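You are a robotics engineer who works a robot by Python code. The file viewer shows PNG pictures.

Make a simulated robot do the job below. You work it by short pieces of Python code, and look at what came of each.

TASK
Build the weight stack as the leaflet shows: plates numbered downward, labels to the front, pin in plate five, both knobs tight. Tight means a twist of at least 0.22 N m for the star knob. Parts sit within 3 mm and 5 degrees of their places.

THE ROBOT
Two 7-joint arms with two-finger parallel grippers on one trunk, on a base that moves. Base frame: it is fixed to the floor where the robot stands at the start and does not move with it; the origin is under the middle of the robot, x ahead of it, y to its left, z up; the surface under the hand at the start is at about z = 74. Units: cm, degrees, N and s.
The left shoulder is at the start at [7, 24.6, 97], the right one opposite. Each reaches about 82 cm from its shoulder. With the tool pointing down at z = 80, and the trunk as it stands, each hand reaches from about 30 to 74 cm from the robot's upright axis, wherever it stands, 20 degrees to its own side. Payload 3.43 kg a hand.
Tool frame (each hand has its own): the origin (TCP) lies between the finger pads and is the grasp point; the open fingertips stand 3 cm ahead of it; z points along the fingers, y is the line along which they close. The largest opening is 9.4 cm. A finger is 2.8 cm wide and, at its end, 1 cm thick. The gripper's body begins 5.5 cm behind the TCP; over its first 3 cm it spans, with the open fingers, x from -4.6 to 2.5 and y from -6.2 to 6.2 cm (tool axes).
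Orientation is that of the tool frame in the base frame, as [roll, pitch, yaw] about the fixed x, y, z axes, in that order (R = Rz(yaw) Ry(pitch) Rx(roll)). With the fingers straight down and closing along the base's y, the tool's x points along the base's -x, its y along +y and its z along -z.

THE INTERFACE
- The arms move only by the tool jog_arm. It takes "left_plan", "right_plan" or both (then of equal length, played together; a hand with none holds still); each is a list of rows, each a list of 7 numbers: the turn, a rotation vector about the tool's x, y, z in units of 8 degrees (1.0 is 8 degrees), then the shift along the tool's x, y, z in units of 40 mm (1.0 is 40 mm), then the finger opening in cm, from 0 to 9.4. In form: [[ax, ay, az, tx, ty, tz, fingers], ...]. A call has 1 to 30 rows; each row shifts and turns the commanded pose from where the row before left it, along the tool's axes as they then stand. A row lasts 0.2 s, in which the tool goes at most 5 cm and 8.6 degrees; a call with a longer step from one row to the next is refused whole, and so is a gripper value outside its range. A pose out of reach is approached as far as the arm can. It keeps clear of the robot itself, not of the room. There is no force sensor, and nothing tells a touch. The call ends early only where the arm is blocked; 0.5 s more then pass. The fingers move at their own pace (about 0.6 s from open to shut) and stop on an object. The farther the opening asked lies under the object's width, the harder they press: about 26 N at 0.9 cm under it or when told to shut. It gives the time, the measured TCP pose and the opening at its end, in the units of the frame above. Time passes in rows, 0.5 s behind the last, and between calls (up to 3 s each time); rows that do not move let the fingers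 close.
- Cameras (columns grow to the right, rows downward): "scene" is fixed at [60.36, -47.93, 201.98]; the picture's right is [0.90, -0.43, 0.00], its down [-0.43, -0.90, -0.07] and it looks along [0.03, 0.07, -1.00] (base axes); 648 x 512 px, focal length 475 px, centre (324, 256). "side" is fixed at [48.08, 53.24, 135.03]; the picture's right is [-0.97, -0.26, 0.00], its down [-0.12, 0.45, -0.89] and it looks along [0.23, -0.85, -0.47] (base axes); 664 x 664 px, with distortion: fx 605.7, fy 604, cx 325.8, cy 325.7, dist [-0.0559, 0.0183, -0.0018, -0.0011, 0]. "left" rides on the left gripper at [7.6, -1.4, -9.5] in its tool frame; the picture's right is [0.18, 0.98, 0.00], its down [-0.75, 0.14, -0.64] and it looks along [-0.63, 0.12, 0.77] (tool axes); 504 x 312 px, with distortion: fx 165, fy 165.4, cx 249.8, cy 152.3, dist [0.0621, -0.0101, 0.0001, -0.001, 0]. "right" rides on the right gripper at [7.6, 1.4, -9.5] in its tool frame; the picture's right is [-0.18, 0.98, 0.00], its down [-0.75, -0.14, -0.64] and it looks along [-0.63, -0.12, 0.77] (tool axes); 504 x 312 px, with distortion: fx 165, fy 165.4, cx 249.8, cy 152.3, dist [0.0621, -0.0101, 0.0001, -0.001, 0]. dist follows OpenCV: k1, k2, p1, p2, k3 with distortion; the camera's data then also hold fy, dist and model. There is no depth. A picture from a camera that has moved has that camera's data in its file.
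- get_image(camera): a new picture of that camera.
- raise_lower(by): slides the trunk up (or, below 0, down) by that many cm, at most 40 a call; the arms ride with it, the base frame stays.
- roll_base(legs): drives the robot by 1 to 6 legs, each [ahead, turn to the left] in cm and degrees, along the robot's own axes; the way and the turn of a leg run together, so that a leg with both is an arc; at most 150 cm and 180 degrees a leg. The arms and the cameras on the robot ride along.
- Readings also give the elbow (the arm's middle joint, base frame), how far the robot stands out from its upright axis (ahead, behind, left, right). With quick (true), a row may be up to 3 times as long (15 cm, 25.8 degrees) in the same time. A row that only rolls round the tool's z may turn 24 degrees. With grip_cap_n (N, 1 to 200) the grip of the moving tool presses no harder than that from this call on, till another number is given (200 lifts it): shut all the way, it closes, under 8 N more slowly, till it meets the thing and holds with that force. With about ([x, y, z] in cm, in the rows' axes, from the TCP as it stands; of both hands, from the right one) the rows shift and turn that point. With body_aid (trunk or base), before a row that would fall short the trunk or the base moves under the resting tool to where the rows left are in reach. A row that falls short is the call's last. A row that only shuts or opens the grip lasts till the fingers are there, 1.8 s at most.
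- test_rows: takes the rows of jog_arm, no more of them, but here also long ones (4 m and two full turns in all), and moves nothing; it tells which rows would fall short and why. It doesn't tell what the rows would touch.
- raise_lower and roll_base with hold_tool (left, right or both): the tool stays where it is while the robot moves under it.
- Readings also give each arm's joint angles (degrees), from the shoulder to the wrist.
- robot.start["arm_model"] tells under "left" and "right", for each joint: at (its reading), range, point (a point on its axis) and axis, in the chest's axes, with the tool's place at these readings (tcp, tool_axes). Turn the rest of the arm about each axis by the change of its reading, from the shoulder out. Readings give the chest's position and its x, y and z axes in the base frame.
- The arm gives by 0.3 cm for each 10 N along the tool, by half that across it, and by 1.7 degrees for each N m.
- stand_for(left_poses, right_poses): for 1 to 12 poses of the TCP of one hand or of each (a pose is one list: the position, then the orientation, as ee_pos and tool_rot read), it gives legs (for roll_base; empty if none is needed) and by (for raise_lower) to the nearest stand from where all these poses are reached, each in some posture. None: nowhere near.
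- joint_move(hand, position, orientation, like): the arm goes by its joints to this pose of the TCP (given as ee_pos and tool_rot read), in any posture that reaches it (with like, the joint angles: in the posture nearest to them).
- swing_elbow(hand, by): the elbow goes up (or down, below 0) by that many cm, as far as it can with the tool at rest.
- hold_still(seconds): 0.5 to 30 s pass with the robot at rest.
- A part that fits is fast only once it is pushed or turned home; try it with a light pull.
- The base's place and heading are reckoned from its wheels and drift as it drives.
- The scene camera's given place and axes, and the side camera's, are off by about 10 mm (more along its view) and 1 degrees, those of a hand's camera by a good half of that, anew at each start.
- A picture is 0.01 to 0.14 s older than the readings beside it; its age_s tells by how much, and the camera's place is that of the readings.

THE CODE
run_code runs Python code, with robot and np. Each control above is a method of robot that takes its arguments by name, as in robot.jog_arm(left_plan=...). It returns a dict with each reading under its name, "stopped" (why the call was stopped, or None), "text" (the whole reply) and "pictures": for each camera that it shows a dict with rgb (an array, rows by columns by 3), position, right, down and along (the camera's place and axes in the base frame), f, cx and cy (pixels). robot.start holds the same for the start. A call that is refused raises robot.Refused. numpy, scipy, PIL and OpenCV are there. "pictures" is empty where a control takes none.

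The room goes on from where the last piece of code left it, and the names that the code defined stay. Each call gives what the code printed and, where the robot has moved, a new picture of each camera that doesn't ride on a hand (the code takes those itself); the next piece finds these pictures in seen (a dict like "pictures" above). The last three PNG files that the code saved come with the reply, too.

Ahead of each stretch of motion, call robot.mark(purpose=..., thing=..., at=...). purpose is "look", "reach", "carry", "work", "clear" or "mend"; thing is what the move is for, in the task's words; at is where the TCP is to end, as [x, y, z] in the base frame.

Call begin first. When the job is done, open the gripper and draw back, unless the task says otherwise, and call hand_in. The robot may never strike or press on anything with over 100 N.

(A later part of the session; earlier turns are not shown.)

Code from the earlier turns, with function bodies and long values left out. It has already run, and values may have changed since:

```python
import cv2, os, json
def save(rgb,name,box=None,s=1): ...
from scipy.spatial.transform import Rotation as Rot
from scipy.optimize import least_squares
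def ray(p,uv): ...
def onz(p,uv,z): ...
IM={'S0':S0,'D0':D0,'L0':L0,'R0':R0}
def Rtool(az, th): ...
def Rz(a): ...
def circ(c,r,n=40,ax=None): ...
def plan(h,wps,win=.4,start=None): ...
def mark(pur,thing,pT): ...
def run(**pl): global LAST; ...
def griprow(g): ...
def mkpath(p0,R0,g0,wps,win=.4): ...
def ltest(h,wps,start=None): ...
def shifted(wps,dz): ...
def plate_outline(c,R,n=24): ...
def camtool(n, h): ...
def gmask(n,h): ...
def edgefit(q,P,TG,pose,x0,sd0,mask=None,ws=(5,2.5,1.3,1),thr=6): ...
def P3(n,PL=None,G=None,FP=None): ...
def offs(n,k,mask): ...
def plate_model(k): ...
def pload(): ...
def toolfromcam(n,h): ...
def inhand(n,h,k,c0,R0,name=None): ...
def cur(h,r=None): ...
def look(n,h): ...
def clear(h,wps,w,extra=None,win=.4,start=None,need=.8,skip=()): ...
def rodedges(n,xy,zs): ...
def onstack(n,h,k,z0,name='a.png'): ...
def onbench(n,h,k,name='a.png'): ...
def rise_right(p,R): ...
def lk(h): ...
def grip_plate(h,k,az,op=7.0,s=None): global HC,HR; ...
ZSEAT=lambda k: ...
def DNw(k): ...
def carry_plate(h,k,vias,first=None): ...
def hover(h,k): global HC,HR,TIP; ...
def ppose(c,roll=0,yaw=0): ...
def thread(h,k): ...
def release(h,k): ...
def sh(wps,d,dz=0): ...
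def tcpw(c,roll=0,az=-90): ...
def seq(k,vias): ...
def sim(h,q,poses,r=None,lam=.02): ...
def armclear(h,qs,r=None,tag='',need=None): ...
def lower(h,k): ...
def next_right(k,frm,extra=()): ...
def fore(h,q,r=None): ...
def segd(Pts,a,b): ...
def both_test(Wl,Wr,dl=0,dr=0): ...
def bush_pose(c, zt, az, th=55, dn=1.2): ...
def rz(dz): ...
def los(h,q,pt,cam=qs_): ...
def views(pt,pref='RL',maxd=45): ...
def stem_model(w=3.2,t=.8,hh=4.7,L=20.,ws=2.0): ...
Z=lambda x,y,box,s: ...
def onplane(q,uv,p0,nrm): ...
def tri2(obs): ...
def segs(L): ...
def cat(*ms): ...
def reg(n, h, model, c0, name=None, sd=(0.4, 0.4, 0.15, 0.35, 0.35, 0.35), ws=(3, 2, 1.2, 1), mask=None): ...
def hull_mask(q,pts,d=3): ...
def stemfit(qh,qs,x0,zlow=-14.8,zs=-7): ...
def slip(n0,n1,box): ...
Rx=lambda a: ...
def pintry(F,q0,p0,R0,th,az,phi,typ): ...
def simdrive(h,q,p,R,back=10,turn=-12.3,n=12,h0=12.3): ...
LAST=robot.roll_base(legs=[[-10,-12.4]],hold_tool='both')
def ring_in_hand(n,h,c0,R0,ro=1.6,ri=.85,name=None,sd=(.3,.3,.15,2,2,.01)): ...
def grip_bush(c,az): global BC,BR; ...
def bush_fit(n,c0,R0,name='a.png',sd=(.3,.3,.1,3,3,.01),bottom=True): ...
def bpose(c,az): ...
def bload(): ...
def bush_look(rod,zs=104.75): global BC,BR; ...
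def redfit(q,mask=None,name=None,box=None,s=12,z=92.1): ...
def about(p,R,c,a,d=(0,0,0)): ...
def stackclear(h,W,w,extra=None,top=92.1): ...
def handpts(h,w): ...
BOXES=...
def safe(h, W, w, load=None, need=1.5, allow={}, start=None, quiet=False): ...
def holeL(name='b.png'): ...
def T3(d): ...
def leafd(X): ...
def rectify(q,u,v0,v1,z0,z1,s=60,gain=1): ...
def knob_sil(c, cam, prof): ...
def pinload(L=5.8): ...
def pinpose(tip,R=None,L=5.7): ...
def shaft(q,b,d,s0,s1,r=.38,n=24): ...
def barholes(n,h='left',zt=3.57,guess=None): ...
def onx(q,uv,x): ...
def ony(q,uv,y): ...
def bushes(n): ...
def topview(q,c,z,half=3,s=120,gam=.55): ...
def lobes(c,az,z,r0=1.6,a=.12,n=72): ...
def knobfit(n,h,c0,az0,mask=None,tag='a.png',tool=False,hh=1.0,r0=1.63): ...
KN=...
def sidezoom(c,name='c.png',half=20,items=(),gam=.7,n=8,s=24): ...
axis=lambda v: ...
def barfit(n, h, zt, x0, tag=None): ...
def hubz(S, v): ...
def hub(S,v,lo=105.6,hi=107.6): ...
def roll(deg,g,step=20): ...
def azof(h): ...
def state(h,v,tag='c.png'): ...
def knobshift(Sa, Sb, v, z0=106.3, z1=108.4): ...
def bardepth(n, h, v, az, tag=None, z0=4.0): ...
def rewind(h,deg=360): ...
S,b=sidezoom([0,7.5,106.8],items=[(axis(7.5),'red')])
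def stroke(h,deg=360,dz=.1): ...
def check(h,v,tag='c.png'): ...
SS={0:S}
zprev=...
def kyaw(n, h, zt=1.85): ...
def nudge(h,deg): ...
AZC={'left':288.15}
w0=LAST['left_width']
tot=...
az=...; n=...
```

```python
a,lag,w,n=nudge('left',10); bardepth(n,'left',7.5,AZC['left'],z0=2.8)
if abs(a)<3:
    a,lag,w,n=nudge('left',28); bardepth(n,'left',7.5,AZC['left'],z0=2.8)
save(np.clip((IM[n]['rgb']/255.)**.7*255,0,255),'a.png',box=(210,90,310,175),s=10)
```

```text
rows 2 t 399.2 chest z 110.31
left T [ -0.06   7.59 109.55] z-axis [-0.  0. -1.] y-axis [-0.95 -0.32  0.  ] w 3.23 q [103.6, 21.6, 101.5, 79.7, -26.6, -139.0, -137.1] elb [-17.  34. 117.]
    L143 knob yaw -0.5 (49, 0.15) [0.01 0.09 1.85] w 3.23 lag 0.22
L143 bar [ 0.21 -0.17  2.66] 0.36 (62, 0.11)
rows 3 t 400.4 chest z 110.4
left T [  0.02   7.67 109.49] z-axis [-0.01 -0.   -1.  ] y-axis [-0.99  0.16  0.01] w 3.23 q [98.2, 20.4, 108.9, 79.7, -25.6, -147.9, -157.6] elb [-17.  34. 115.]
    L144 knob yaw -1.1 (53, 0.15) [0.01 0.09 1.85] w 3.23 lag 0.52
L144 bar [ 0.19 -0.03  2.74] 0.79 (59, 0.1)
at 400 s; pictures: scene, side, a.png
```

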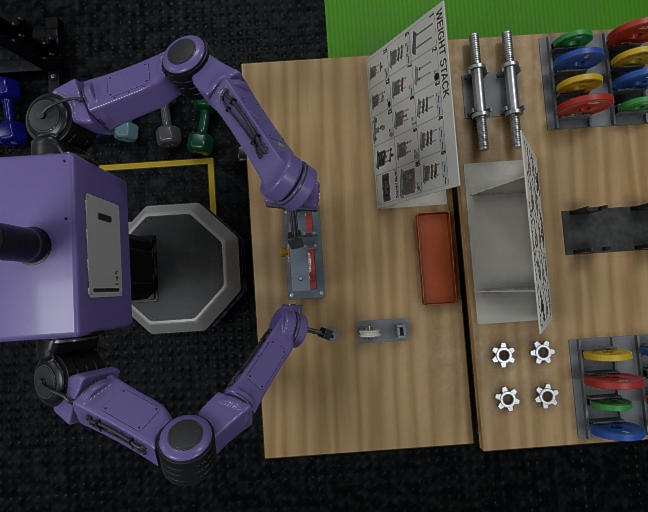

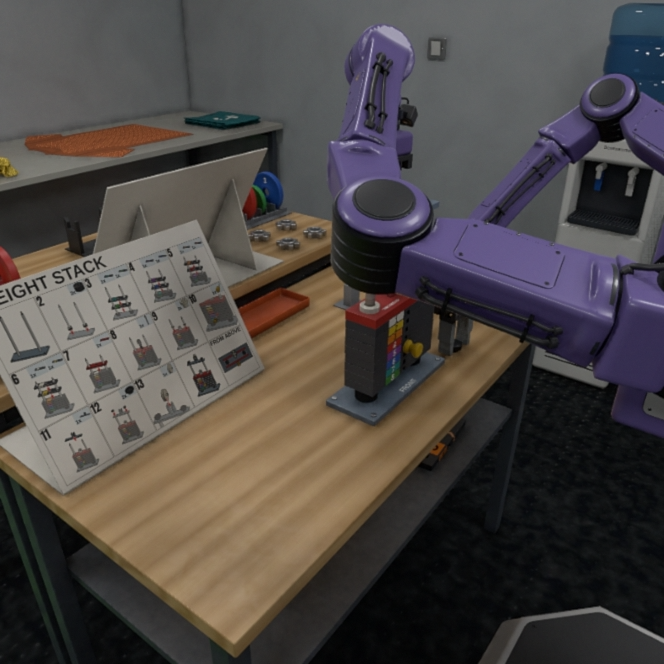

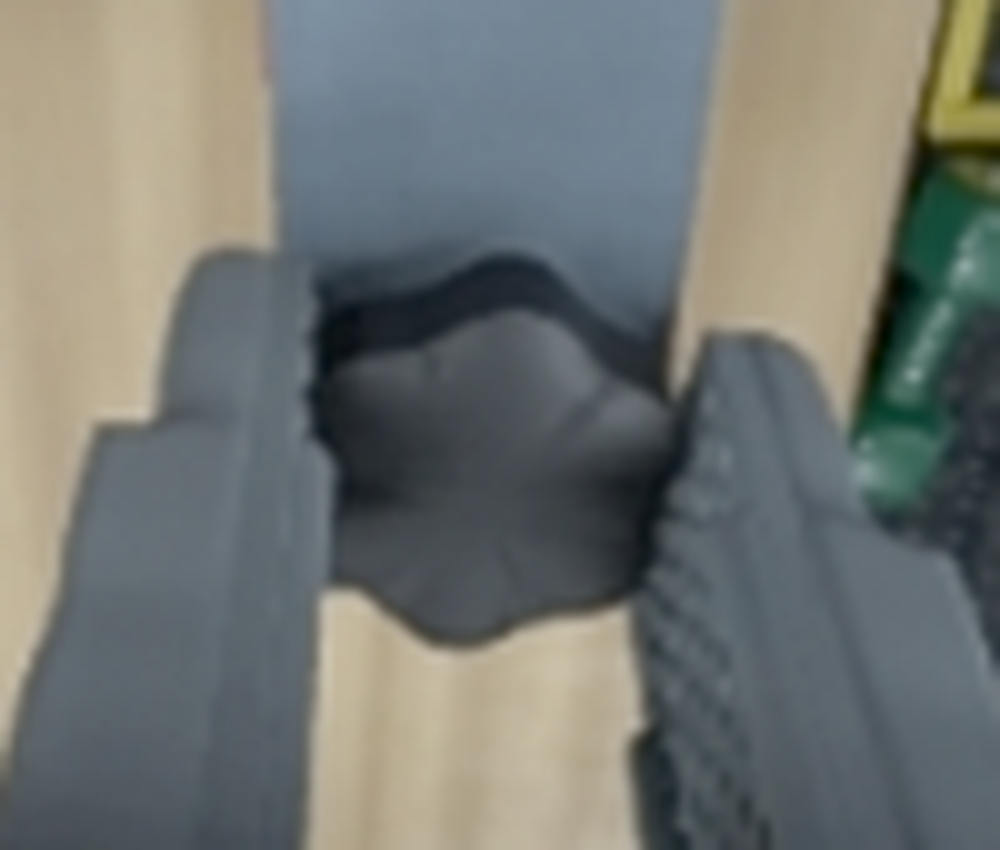

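```python
def relrot(n0,n1,h):
    # turn of the hand between two of its pictures, from tracked points on far things and the bar
    g0,g1=[cv2.cvtColor(IM[n]['rgb'],cv2.COLOR_RGB2GRAY) for n in(n0,n1)]; q=camtool(n0,h)
    m=~cv2.dilate((gmask(n0,h)|gmask(n1,h)|hull_mask(q,KN,4)).astype(np.uint8),np.ones((9,9))).astype(bool); m[225:]=False
    p0=cv2.goodFeaturesToTrack(g0,400,.01,4,mask=m.astype(np.uint8)); p1,st,_=cv2.calcOpticalFlowPyrLK(g0,g1,p0,None,winSize=(13,13),maxLevel=2)
    p0,p1=p0[st==1].astype(float),p1[st==1].astype(float); d0=np.array([np.ravel(ray(q,p)) for p in p0]); d1=np.array([np.ravel(ray(q,p)) for p in p1]); d0/=np.linalg.norm(d0,axis=1)[:,None]; d1/=np.linalg.norm(d1,axis=1)[:,None]
    # keep points on the table or beyond; depth from the table's plane
    pT,R=cur(h); dT=d0@R.T; o=pT+R@q['position']; t=np.where(dT[:,2]<-.15,(74-o[2])/np.minimum(dT[:,2],-.01),150); XT=o+dT*t[:,None]; t=np.where(XT[:,0]<-15,t*2.5,t); ok=~((abs(XT[:,0])<9)&(abs(XT[:,1])<30))
    X=q['position']+d0*t[:,None]
    def r(x):
        Y=(X-x[3:])@Rot.from_rotvec(np.radians(x[:3])).as_matrix()-q['position']; Y/=np.linalg.norm(Y,axis=1)[:,None]; return np.r_[((Y-d1)[ok]*165/.2).ravel(),x[3:]/.05]
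    s=least_squares(r,np.zeros(6),loss='cauchy'); print('turn',s.x[:3].round(2),'shift',s.x[3:].round(2),'n',ok.sum(),'med',np.median(abs(s.fun)*.2).round(2)); return s.x
a,lag,w,n0=nudge('left',10); bardepth(n0,'left',7.5,AZC['left'],z0=2.8); az0=azof('left'); j0=LAST['left_joint angles']
mark('clear','star knob',[0,7.5,109.5])
run(left=griprow(4.6)); n1=lk('left'); bardepth(n1,'left',7.5,AZC['left'],z0=2.8); print('spring-back by reading',az0-azof('left'),np.round(np.array(LAST['left_joint angles'])-j0,1)); print(kyaw(n1,'left'))
relrot(n0,n1,'left')
save(np.hstack([IM[n0]['rgb'][:200,150:370],IM[n1]['rgb'][:200,150:370]]),'a.png',s=3)
```

```text
rows 2 t 401.2 chest z 110.4
left T [  0.03   7.66 109.49] z-axis [-0.01 -0.   -1.  ] y-axis [-0.94  0.33  0.01] w 3.23 q [96.8, 19.9, 110.8, 79.7, -24.8, -150.9, -164.9] elb [-17.  33. 115.]
    L145 knob yaw -1.2 (53, 0.15) [0.01 0.09 1.85] w 3.23 lag 0.52
L145 bar [0.2  0.05 2.7 ] 0.71 (65, 0.11)
rows 1 t 402.3 chest z 110.4
left T [ -0.07   7.58 109.51] z-axis [-0.  0. -1.] y-axis [-0.94  0.34  0.  ] w 4.63 q [96.9, 19.9, 110.8, 79.7, -24.5, -151.1, -165.3] elb [-17.  33. 115.]
L146 bar [0.17 0.01 2.83] 0.17 (63, 0.11)
spring-back by reading 0.5 [ 0.1  0.   0.   0.   0.3 -0.2 -0.4]
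(np.float64(-1.0682108314544507), (88, 0.08), array([0.03, 0.04, 1.85]))
turn [ 0.01 -0.02  0.58] shift [ 0.05  0.1  -0.1 ] n 389 med 0.05
at 402 s; pictures: scene, side, a.png
```

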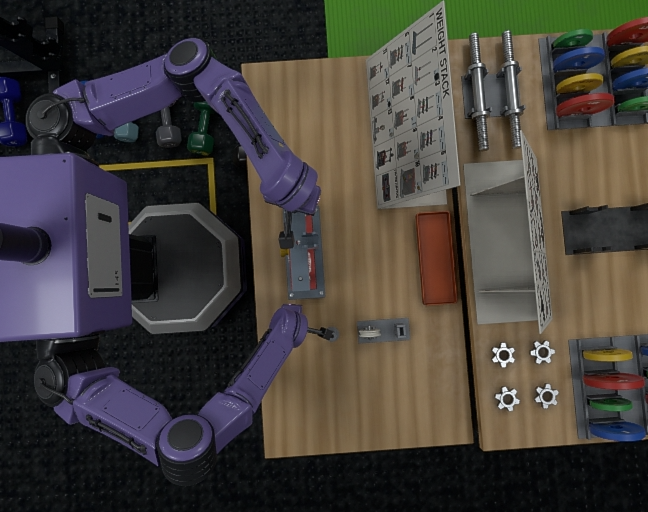

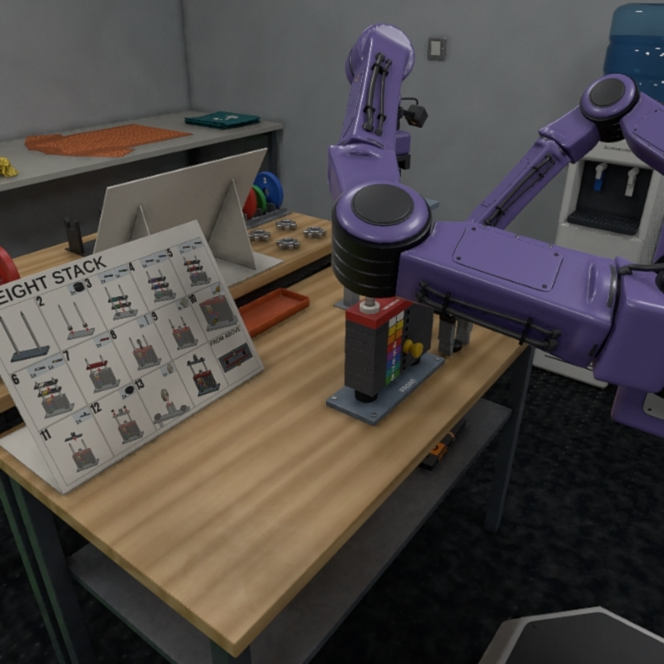

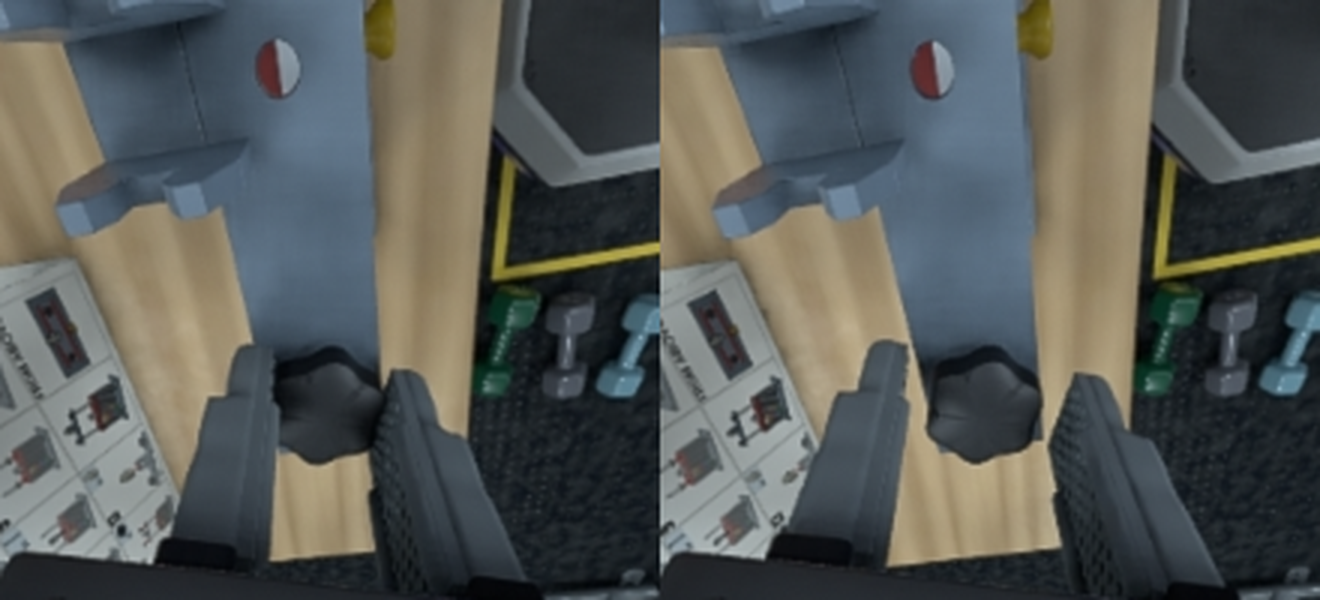

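```python
mark('work','star knob',[0,7.5,109.4])
AZC['left']+=61
run(left=roll(-61,4.6,23)+[[0,0,0,0,-.03/4,.08/4,4.6]]); nb=lk('left'); print(kyaw(nb,'left'))
run(left=griprow(0.)); w0=LAST['left_width']
a,lag,w,n0=nudge('left',35); az0=azof('left')
save(np.clip((IM[n0]['rgb']/255.)**.7*255,0,255),'a.png',box=(210,90,310,175),s=10)
bardepth(n0,'left',7.5,AZC['left'],z0=2.8)
```

```text
rows 5 t 403.7 chest z 110.43
left T [ -0.09   7.58 109.46] z-axis [-0.01  0.   -1.  ] y-axis [-0.76 -0.66  0.  ] w 4.63 q [107.6, 22.3, 95.9, 79.7, -26.7, -132.8, -119.7] elb [-18.  34. 119.]
(np.float64(0.21079347842233886), (81, 0.22), array([0.03, 0.13, 1.85]))
rows 1 t 405.1 chest z 110.43
left T [  0.06   7.59 109.41] z-axis [-0.   -0.01 -1.  ] y-axis [-0.76 -0.66  0.  ] w 3.24 q [107.4, 22.5, 96.0, 80.0, -27.1, -132.4, -119.9] elb [-18.  34. 119.]
rows 3 t 406.3 chest z 110.36
left T [  0.08   7.64 109.44] z-axis [ 0. -0. -1.] y-axis [-0.99 -0.11  0.  ] w 3.15 q [101.6, 21.3, 104.3, 79.8, -26.7, -141.9, -146.8] elb [-17.  34. 117.]
    L148 knob yaw -17.7 (54, 0.1) [0.03 0.07 1.85] w 3.15 lag 0.22
L148 bar [ 0.18 -0.23  1.84] 0.19 (64, 0.14)
at 406 s; pictures: scene, side, a.png
```

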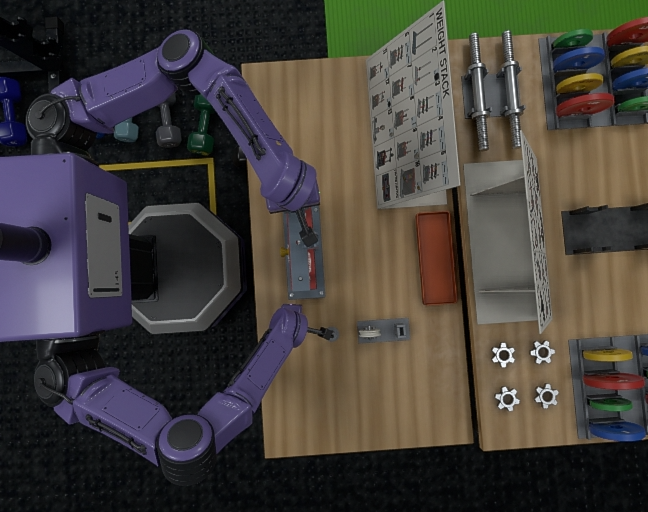

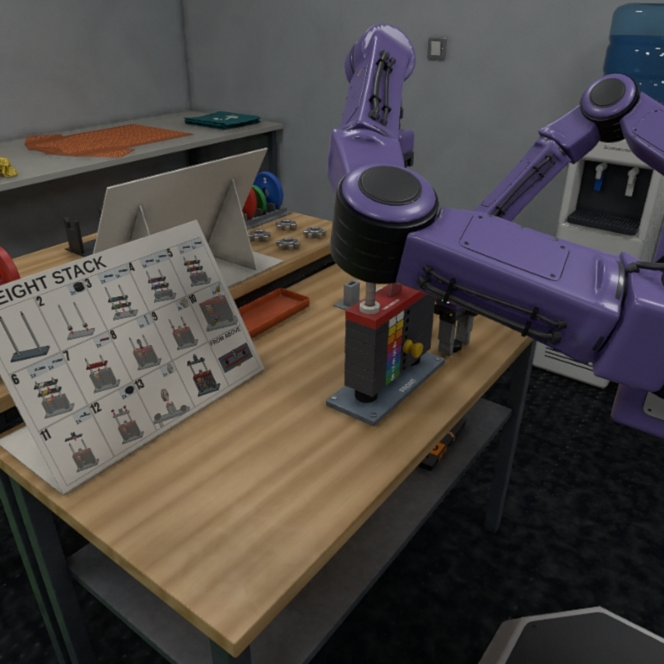

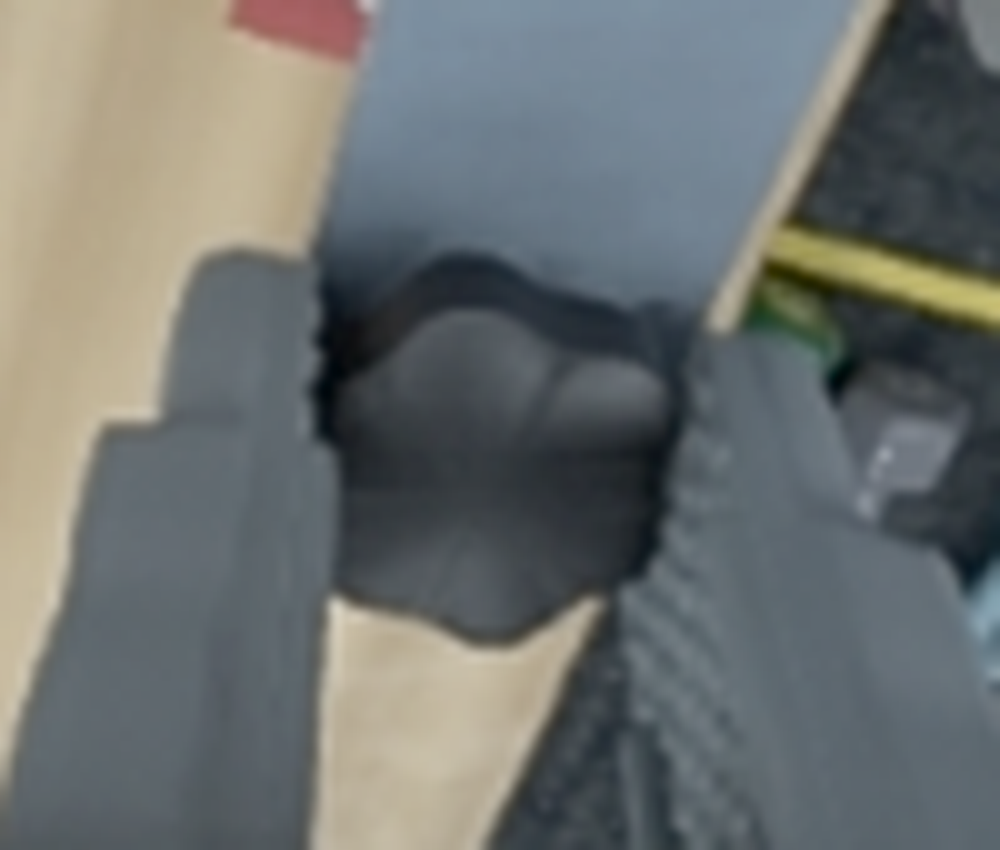

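```python
AZC['left']-=20; run(left=[[0.]*7]+roll(20,0.,10),grip_cap_n=20); n0=lk('left'); print(kyaw(n0,'left'),LAST['left_width'],'lag',(azof('left')-AZC['left']+180)%360-180)
mark('clear','star knob',[0,7.5,109.5])
run(left=griprow(4.6)); n1=lk('left'); print(kyaw(n1,'left')); relrot(n0,n1,'left')
save(np.hstack([IM[n0]['rgb'][:200,150:370],IM[n1]['rgb'][:200,150:370]]),'a.png',s=3)
```

```text
rows 4 t 407.5 chest z 110.25
left T [ -0.02   7.59 109.54] z-axis [ 0. -0. -1.] y-axis [-0.97  0.23 -0.  ] w 3.18 q [98.1, 20.2, 109.3, 79.6, -25.2, -148.8, -160.6] elb [-17.  33. 115.]
(np.float64(-17.95830830546673), (51, 0.08), array([0.03, 0.07, 1.85])) 3.18 lag 0.8182746417284079
rows 1 t 408.1 chest z 110.25
left T [  0.02   7.59 109.53] z-axis [ 0.  0. -1.] y-axis [-0.97  0.24 -0.  ] w 4.66 q [98.0, 20.1, 109.5, 79.6, -25.2, -149.1, -161.1] elb [-17.  33. 115.]
(np.float64(-17.72269801230194), (77, 0.15), array([0.02, 0.09, 1.85]))
turn [-0.01 -0.01  0.76] shift [-0.02 -0.03  0.05] n 383 med 0.03
at 408 s; pictures: scene, side, a.png
```

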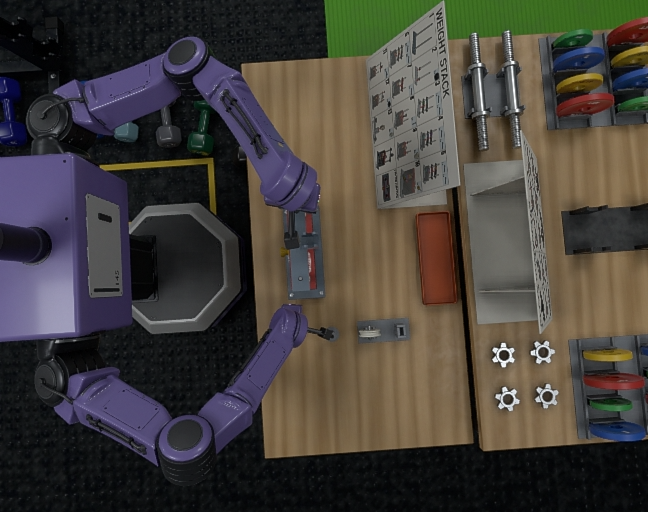

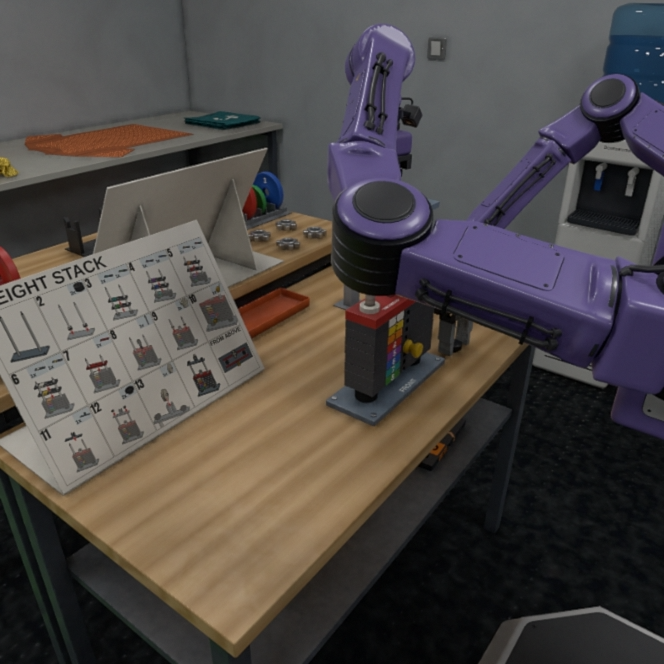

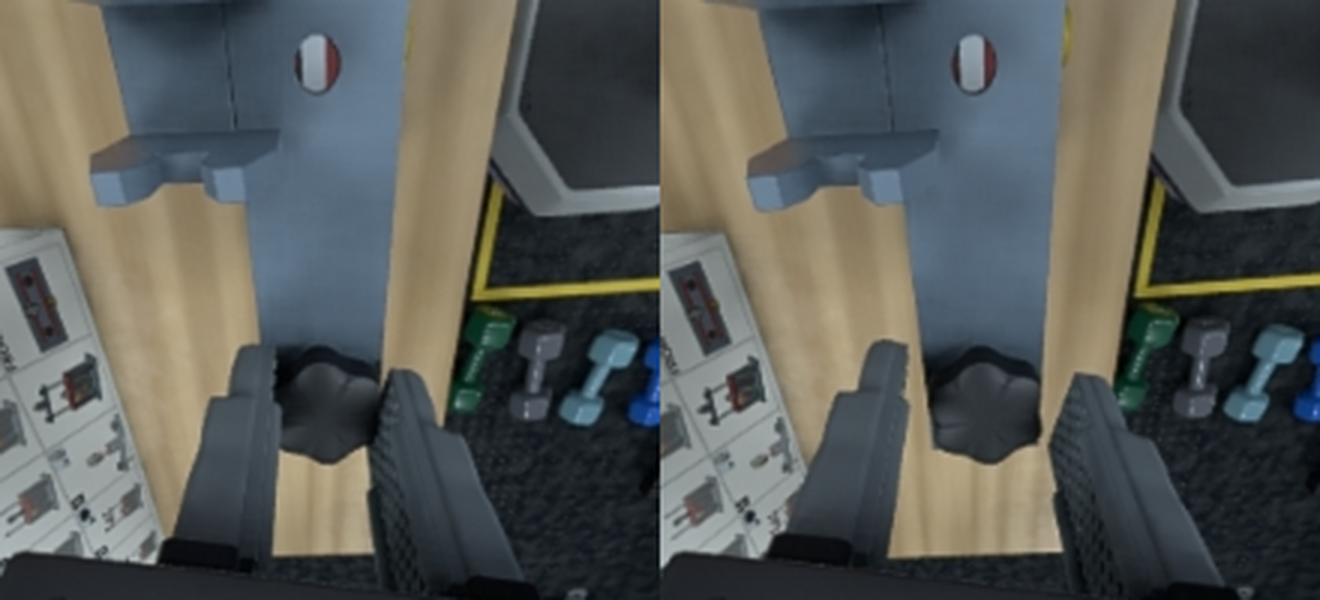

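```python
BOXES['knobL']=([-1.75,5.75,106],[1.75,9.25,108.1])
pl_,Rl_=cur('left'); pr,Rr=cur('right'); qL=np.array(LAST['left_joint angles']); qR=np.array(LAST['right_joint angles']); a0=azof('left'); print(a0)
WL=[(pl_+[0,0,2.8],Rl_,None,8),(np.array([1,13,114]),Rtool(a0+25,0),None,16),(np.array([4,27,114]),Rtool(a0+110,0),None,20,70)]
try: safe('left',WL,4.6,need=1.5,allow={'fingers-knobL':.3,'fingers-bar':.3})
except Exception as e: print(e)
ltest('left',WL); ps,gs=mkpath(pl_,Rl_,4.6,WL); qs=sim('left',qL,ps); armclear('left',qs); print(len(ps),los('left',qs[-1],np.array([0,-7.5,106.5])),los('left',qs[-1],np.array([2.5,0,110])))
for azr in(72,90,105):
    f=np.array([np.cos(np.radians(azr)),np.sin(np.radians(azr)),0]); ph=np.array([0,-7.5,111.5])-3.2*f
    WR=[(pr+[0,0,4],Rr,None,10),(np.array([-4,-20,95]),Rtool(0,0),None,22),(np.array([-3,-19,108]),Rtool(azr*.45,0),None,22),(ph-3*f+[0,0,.5],Rtool(azr,0),None,18),(ph,Rtool(azr,0),None,10)]
    try: safe('right',WR,3.2,load=KN,need=1.5,allow={'fingers-table':.4,'load-table':-1})
    except Exception as e: print(e)
    ltest('right',WR+[(np.array([0,-7.5,110.1]),Rtool(azr,0))]); ps,gs=mkpath(pr,Rr,0.,WR); qs=sim('right',qR,ps+[(np.array([0,-7.5,110.1]),Rtool(azr,0))]); armclear('right',qs); print(len(ps))
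    q2=sim('right',qs[-1],[(np.array([0,-7.5,110.1]),Rtool(azr-k*30,0)) for k in range(1,13)]); print(q2[-1].round(0)); armclear('right',q2)
```

```text
256.0682746417284
gaps {'fingers-bar': (0.47, 0), 'fingers-knobL': (0.12, 1), 'fingers-rodL': (1.44, 0)}
too close: {'fingers-knobL': (0.12, 1), 'fingers-rodL': (1.44, 0)}
left every row is in reach
 arm {} joint margin [ 47.  42.  38.  65. 140.  14.  11.] end q [ 123.   39.   77.   72.  -19. -134.  -91.] elb [-24.  42. 123.]
14 (np.float64(1.7), np.float64(0.1), np.float64(1.7)) (np.float64(0.5), np.float64(1.1), np.float64(1.1))
gaps {'fingers-base': (2.46, 0), 'fingers-table': (0.56, 0), 'body-stack': (2.81, 0), 'load-table': (-0.08, 0), 'load-bar': (1.75, 18), 'fingers-bar': (2.4, 18), 'load-rodR': (1.89, 18), 'fingers-rodR': (2.41, 18)}
right every row is in reach
 arm {} joint margin [ 26.  44.  84.  35. 109.  54.   3.] end q [ 132.   21.   63.   81.  -16. -107. -168.] elb [-24. -31. 128.]
19
[159. -16.  10.  81.  38. -89. 146.]
 arm {} joint margin [ 11.   7.  92.  63. 126.  62.  26.] end q [159. -16.  10.  81.  38. -89. 146.] elb [-32. -15. 135.]
gaps {'fingers-base': (2.46, 0), 'fingers-table': (0.56, 0), 'body-stack': (2.81, 0), 'load-table': (-0.08, 0), 'load-bar': (1.75, 20), 'fingers-bar': (2.4, 20), 'load-rodR': (1.89, 20), 'fingers-rodR': (2.41, 20)}
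right every row is in reach
 arm {} joint margin [ 27.  49.  62.  35. 109.  35.   1.] end q [ 116.   26.   85.   81.  -24. -125. -170.] elb [-20. -33. 122.]
21
[159. -16.  10.  81.  38. -89. 128.]
 arm {} joint margin [ 11.   7.  70.  63. 126.  46.  26.] end q [159. -16.  10.  81.  38. -89. 128.] elb [-32. -15. 135.]
gaps {'fingers-base': (2.46, 0), 'fingers-table': (0.56, 0), 'body-stack': (2.81, 0), 'load-table': (-0.08, 0), 'load-bar': (1.75, 22), 'fingers-bar': (2.4, 22), 'load-rodR': (1.89, 22), 'fingers-rodR': (2.41, 22)}
right every row is in reach
 arm {} joint margin [ 28.  48.  43.  35. 109.  16.   0.] end q [ 102.   25.  104.   81.  -25. -144. -169.] elb [-18. -33. 117.]
23
[157.  -9.  16.  81.  28. -88. 119.]
 arm {} joint margin [ 13.  14.  50.  63. 136.  29.  26.] end q [157.  -9.  16.  81.  28. -88. 119.] elb [-31. -18. 135.]
at 408 s; pictures: scene, side
```

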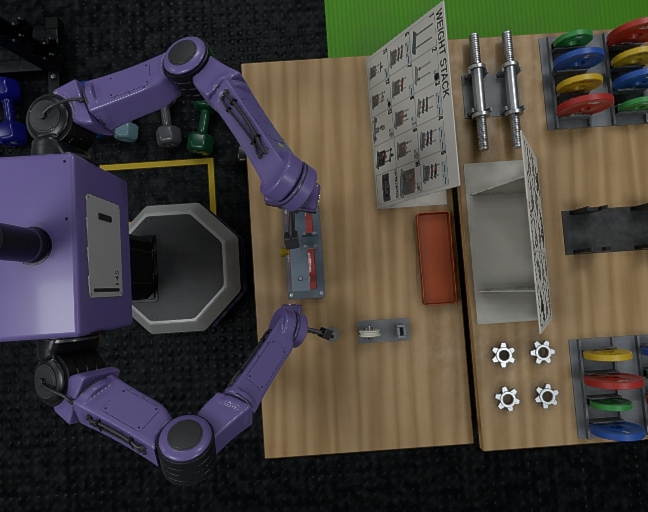

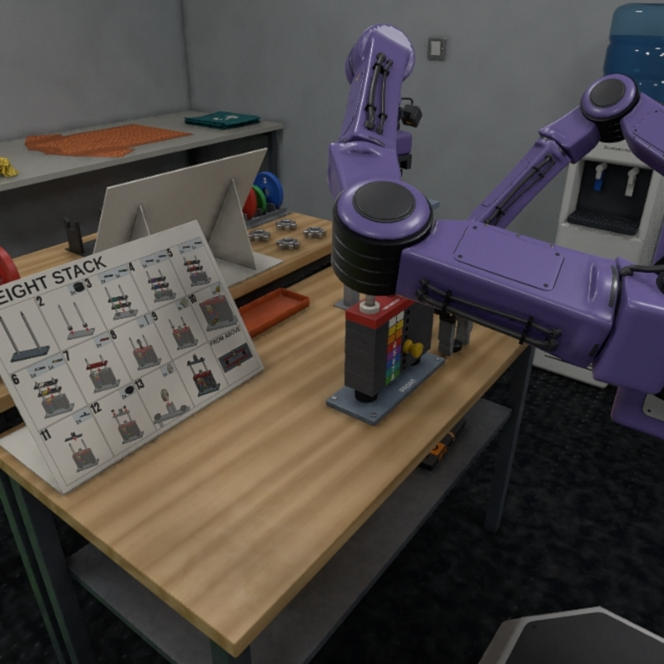

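```python
for tgt,da in(([-2,26,97],110),([-6,28,92],110),([-10,30,92],110),([0,26,92],150),([-4,26,100],200),([0,22,114],220)):
    WL=[(pl_+[0,0,3.2],Rl_,None,8),(np.array([0,11,114]),Rtool(a0+12,0),None,14),(np.array([(tgt[0])/2,23,111]),Rtool(a0+da*.55,0),None,20),(np.array(tgt,float),Rtool(a0+da,0),None,20)]
    ps,gs=mkpath(pl_,Rl_,4.6,WL); qs=sim('left',qL,ps); armclear('left',qs); print(tgt,da,len(ps),np.round(los('left',qs[-1],np.array([0,-7.5,106.5])),1),np.round(los('left',qs[-1],np.array([2.5,0,110])),1),np.round(los('left',qs[-1],np.array([-3,0,84])),1))
```

```text
arm {} joint margin [ 58.  42.  38.  40. 119.  13.  11.] end q [ 103.   57.   84.  104.  -45. -114.  -89.] elb [-27.  49. 114.]
[-2, 26, 97] 110 19 [ 8.9 10.  10.2] [ 7.4 10.7 10.7] [2.  0.1 2. ]
 arm {} joint margin [ 57.  42.  38.  30. 111.  13.  11.] end q [  97.   66.   84.  114.  -53. -108.  -91.] elb [-30.  51. 112.]
[-6, 28, 92] 110 19 [10.8 13.1 13.3] [ 9.5 14.1 14.1] [2.5 4.  4.1]
 arm {} joint margin [ 56.  42.  38.  21. 111.  13.  11.] end q [  98.   75.   83.  123.  -53. -108.  -91.] elb [-34.  53. 111.]
[-10, 30, 92] 110 19 [10.1 14.7 14.7] [ 8.8 15.8 15.8] [1.5 6.6 6.6]
 arm {} joint margin [ 54.  42.  38.  44. 113.  13.  11.] end q [ 105.   53.   73.  100.  -51. -100.  -58.] elb [-26.  47. 114.]
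[0, 26, 92] 150 24 [9.4 9.1 9.5] [9.2 9.8 9.8] [2.7 1.2 2.7]
 arm {} joint margin [ 39.  42.  38.  37. 127.  13.  11.] end q [ 131.   54.   56.  107.  -37. -101.   -7.] elb [-29.  48. 121.]
[-4, 26, 100] 200 31 [2.6 3.  3. ] [2.1 4.4 4.4] [6. 6. 6.]
 arm {} joint margin [ 25.  42.  38.  56. 140.  14.  11.] end q [ 145.   32.   49.   84.  -10. -111.    8.] elb [-29.  40. 130.]
[0, 22, 114] 220 33 [8.3 7.9 8.3] [8.9 9.  9. ] [17.8 16.3 17.8]
at 408 s; pictures: none, as the robot has not moved
```

```python
WL=[(pl_+[0,0,3.6],Rl_,None,7),(np.array([0,11,114.5]),Rtool(a0+12,0),None,14),(np.array([-3,23,111]),Rtool(a0+55,0),None,20),(np.array([-8,29,91]),Rtool(a0+104,0),None,20)]
safe('left',WL,4.6,need=1.5,allow={'fingers-knobL':.1,'fingers-bar':.3,'fingers-rodL':1}); assert ltest('left',WL)
azr=62; f=np.array([np.cos(np.radians(azr)),np.sin(np.radians(azr)),0]); ph=np.array([0,-7.5,111.45])-3.2*f
WR=[(pr+[0,0,4],Rr,None,10),(np.array([-4,-20,95]),Rtool(0,0),None,22),(np.array([-3.5,-18.5,108]),Rtool(32,0),None,22),(ph-3*f+[0,0,.5],Rtool(azr,0),None,18),(ph,Rtool(azr,0),None,10)]
safe('right',WR,3.2,load=KN,need=1.5,allow={'fingers-table':.4,'load-table':-1}); assert ltest('right',WR)
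mark('reach','star knob',pr)
run(right=[[0,0,0,-.05/4,0,-.08/4,5.]]+griprow(0.),grip_cap_n=18)
NKR2=lk('right'); knobfit(NKR2,'right',[0,0,1.8],0,tag=None,tool=True,mask=gmask(NKR2,'right')); assert 3.0<LAST['right_width']<3.4
mark('carry','star knob',[0,-7.5,110.3])
run(left=plan('left',WL),right=plan('right',WR))
NKR3=lk('right')
for zt in(1.7,1.8,1.9): cT3,aT3=knobfit(NKR3,'right',[0,0,zt],0,tag='b.png' if zt==1.8 else None,tool=True,mask=gmask(NKR3,'right'))
save(IM[NKR3]['rgb'],'a.png',box=(170,40,310,170),s=7)
pr,Rr=cur('right'); S9,b9=sidezoom([-.7,-8.5,107.3],items=[(axis(-7.5),'red'),(circ(pr+Rr@[0,0,3.55],.9)[0],'cyan')],half=24,s=20)
```

```text
gaps {'fingers-bar': (0.46, 0), 'fingers-knobL': (0.12, 2), 'fingers-rodL': (1.44, 0)}
left every row is in reach
gaps {'fingers-base': (2.46, 0), 'fingers-table': (0.56, 0), 'body-stack': (2.81, 0), 'load-table': (-0.08, 0), 'load-bar': (1.7, 16), 'fingers-bar': (2.35, 16), 'load-rodR': (1.86, 16), 'fingers-rodR': (2.38, 18)}
right every row is in reach
rows 2 t 409.2 chest z 110.25
right T [ -3.93 -18.09  77.52] z-axis [-0. -0. -1.] y-axis [-0.12 -0.99  0.  ] w 3.21 q [117.1, 27.9, 31.4, 103.0, -55.6, -51.1, -106.5] elb [-20. -35. 120.]
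R151 knob [-0.05  0.04  1.8 ] az 0.1 (55, 0.08)
rows 19 t 413.5 chest z 110.39
left T [-7.89 29.06 90.92] z-axis [ 0.  0. -1.] y-axis [-0. -1. -0.] w 4.66 q [93.4, 70.2, 85.4, 118.8, -55.5, -107.1, -97.4] elb [-32.  52. 111.]
right T [ -1.58 -10.39 111.41] z-axis [ 0. -0. -1.] y-axis [ 0.88 -0.47  0.  ] w 3.21 q [137.9, 25.8, 58.8, 86.8, -14.1, -106.9, -159.9] elb [-25. -34. 130.]
R152 knob [0.   0.05 1.7 ] az 0.2 (54, 0.08)
R152 knob [-0.06  0.04  1.8 ] az 0.0 (50, 0.14)
R152 knob [-0.12  0.04  1.9 ] az -0.3 (51, 0.24)
at 413 s; pictures: scene, side, b.png, a.png, c.png
```

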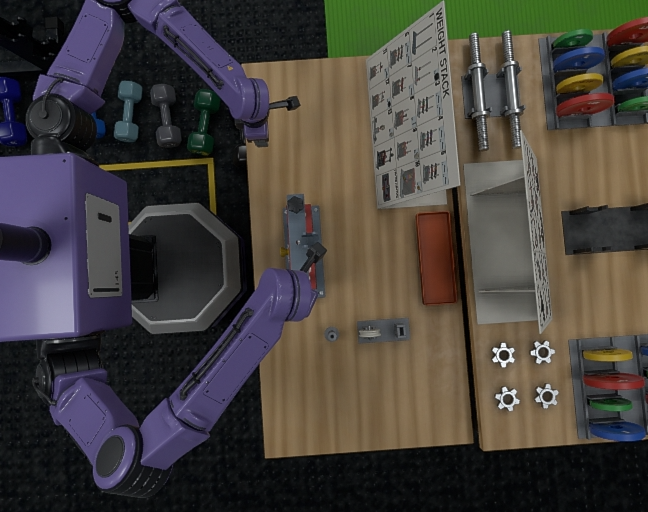

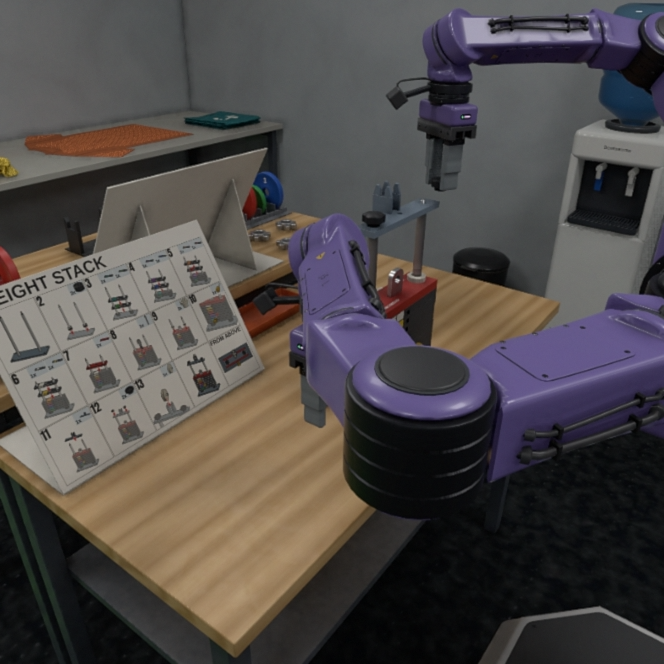

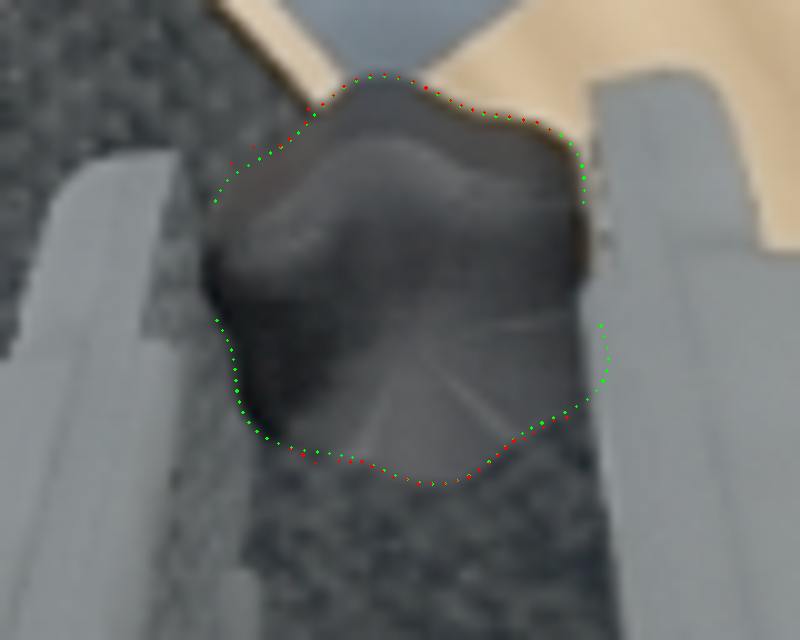

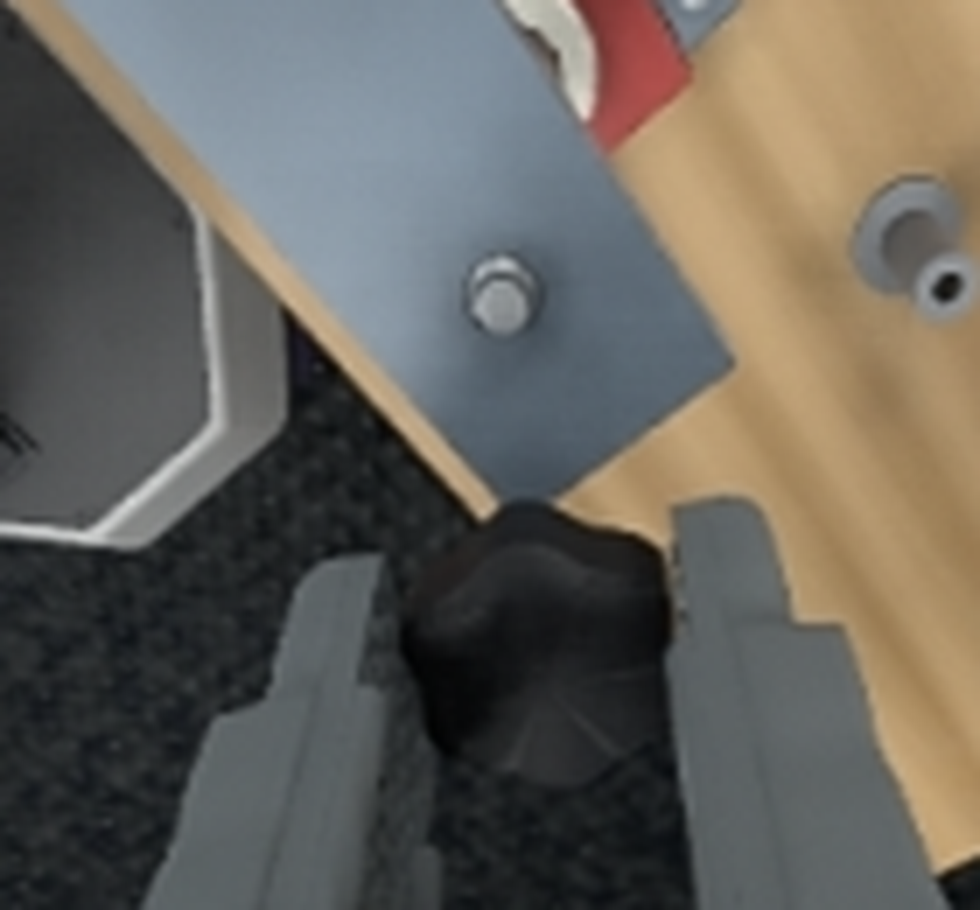

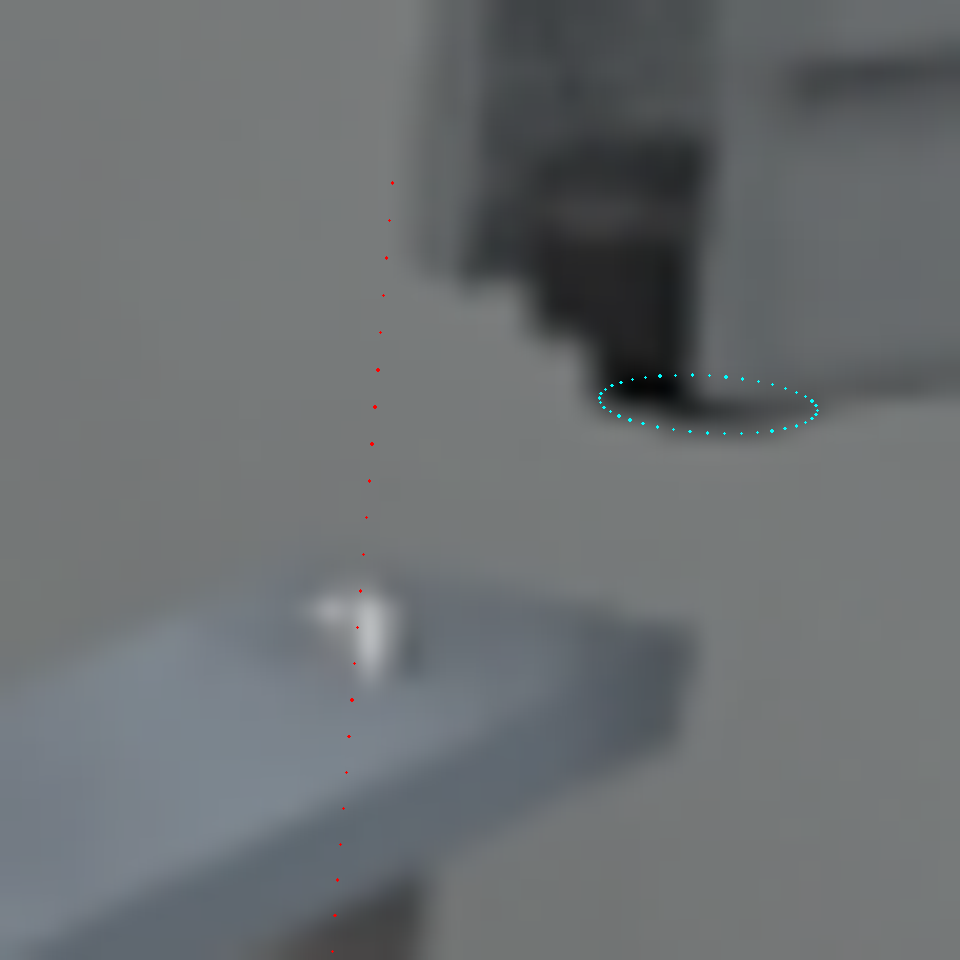

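```python
qt=camtool(NKR3,'right'); uv=Z(500,305,(170,40,310,170),7); print(pr)
for zt in(4.65,4.75,4.85): print(onz(qt,uv,zt).round(2))
t=onz(qt,uv,4.75)[0]; d=t-[-.02,.04,3.52]; print(d)
assert abs(d[0]-3.2)<.3 and abs(d[1])<.3
run(right=[[0,0,0,d[0]*.39/4,d[1]*.39/4,0,0],[0,0,0,d[0]*.39/4,d[1]*.39/4,.3/4,0],[0,0,0,d[0]*.22/4,d[1]*.22/4,.45/4,0]])
NKR4=lk('right'); save(IM[NKR4]['rgb'],'a.png',box=(150,0,330,170),s=5)
pr,Rr=cur('right'); print(pr)
S10,b10=sidezoom([0,-7.5,106.8],items=[(axis(-7.5),'red'),(circ(np.array([-.05,-7.5,107.15]),.92)[0],'cyan')]); print(hub(S10,-7.5))
```

```text
[ -1.7  -10.28 111.4 ]
[[3.26 0.1  4.65]]
[[3.23 0.09 4.75]]
[[3.2  0.08 4.85]]
[3.25 0.05 1.23]
rows 3 t 414.5 chest z 110.39
right T [ -0.05  -7.47 110.59] z-axis [ 0. -0. -1.] y-axis [ 0.88 -0.47  0.  ] w 3.21 q [134.8, 20.0, 59.5, 80.9, -13.9, -106.0, -160.3] elb [-24. -31. 129.]
[ -0.1   -7.39 110.56]
107.08
at 415 s; pictures: scene, side, a.png, c.png
```

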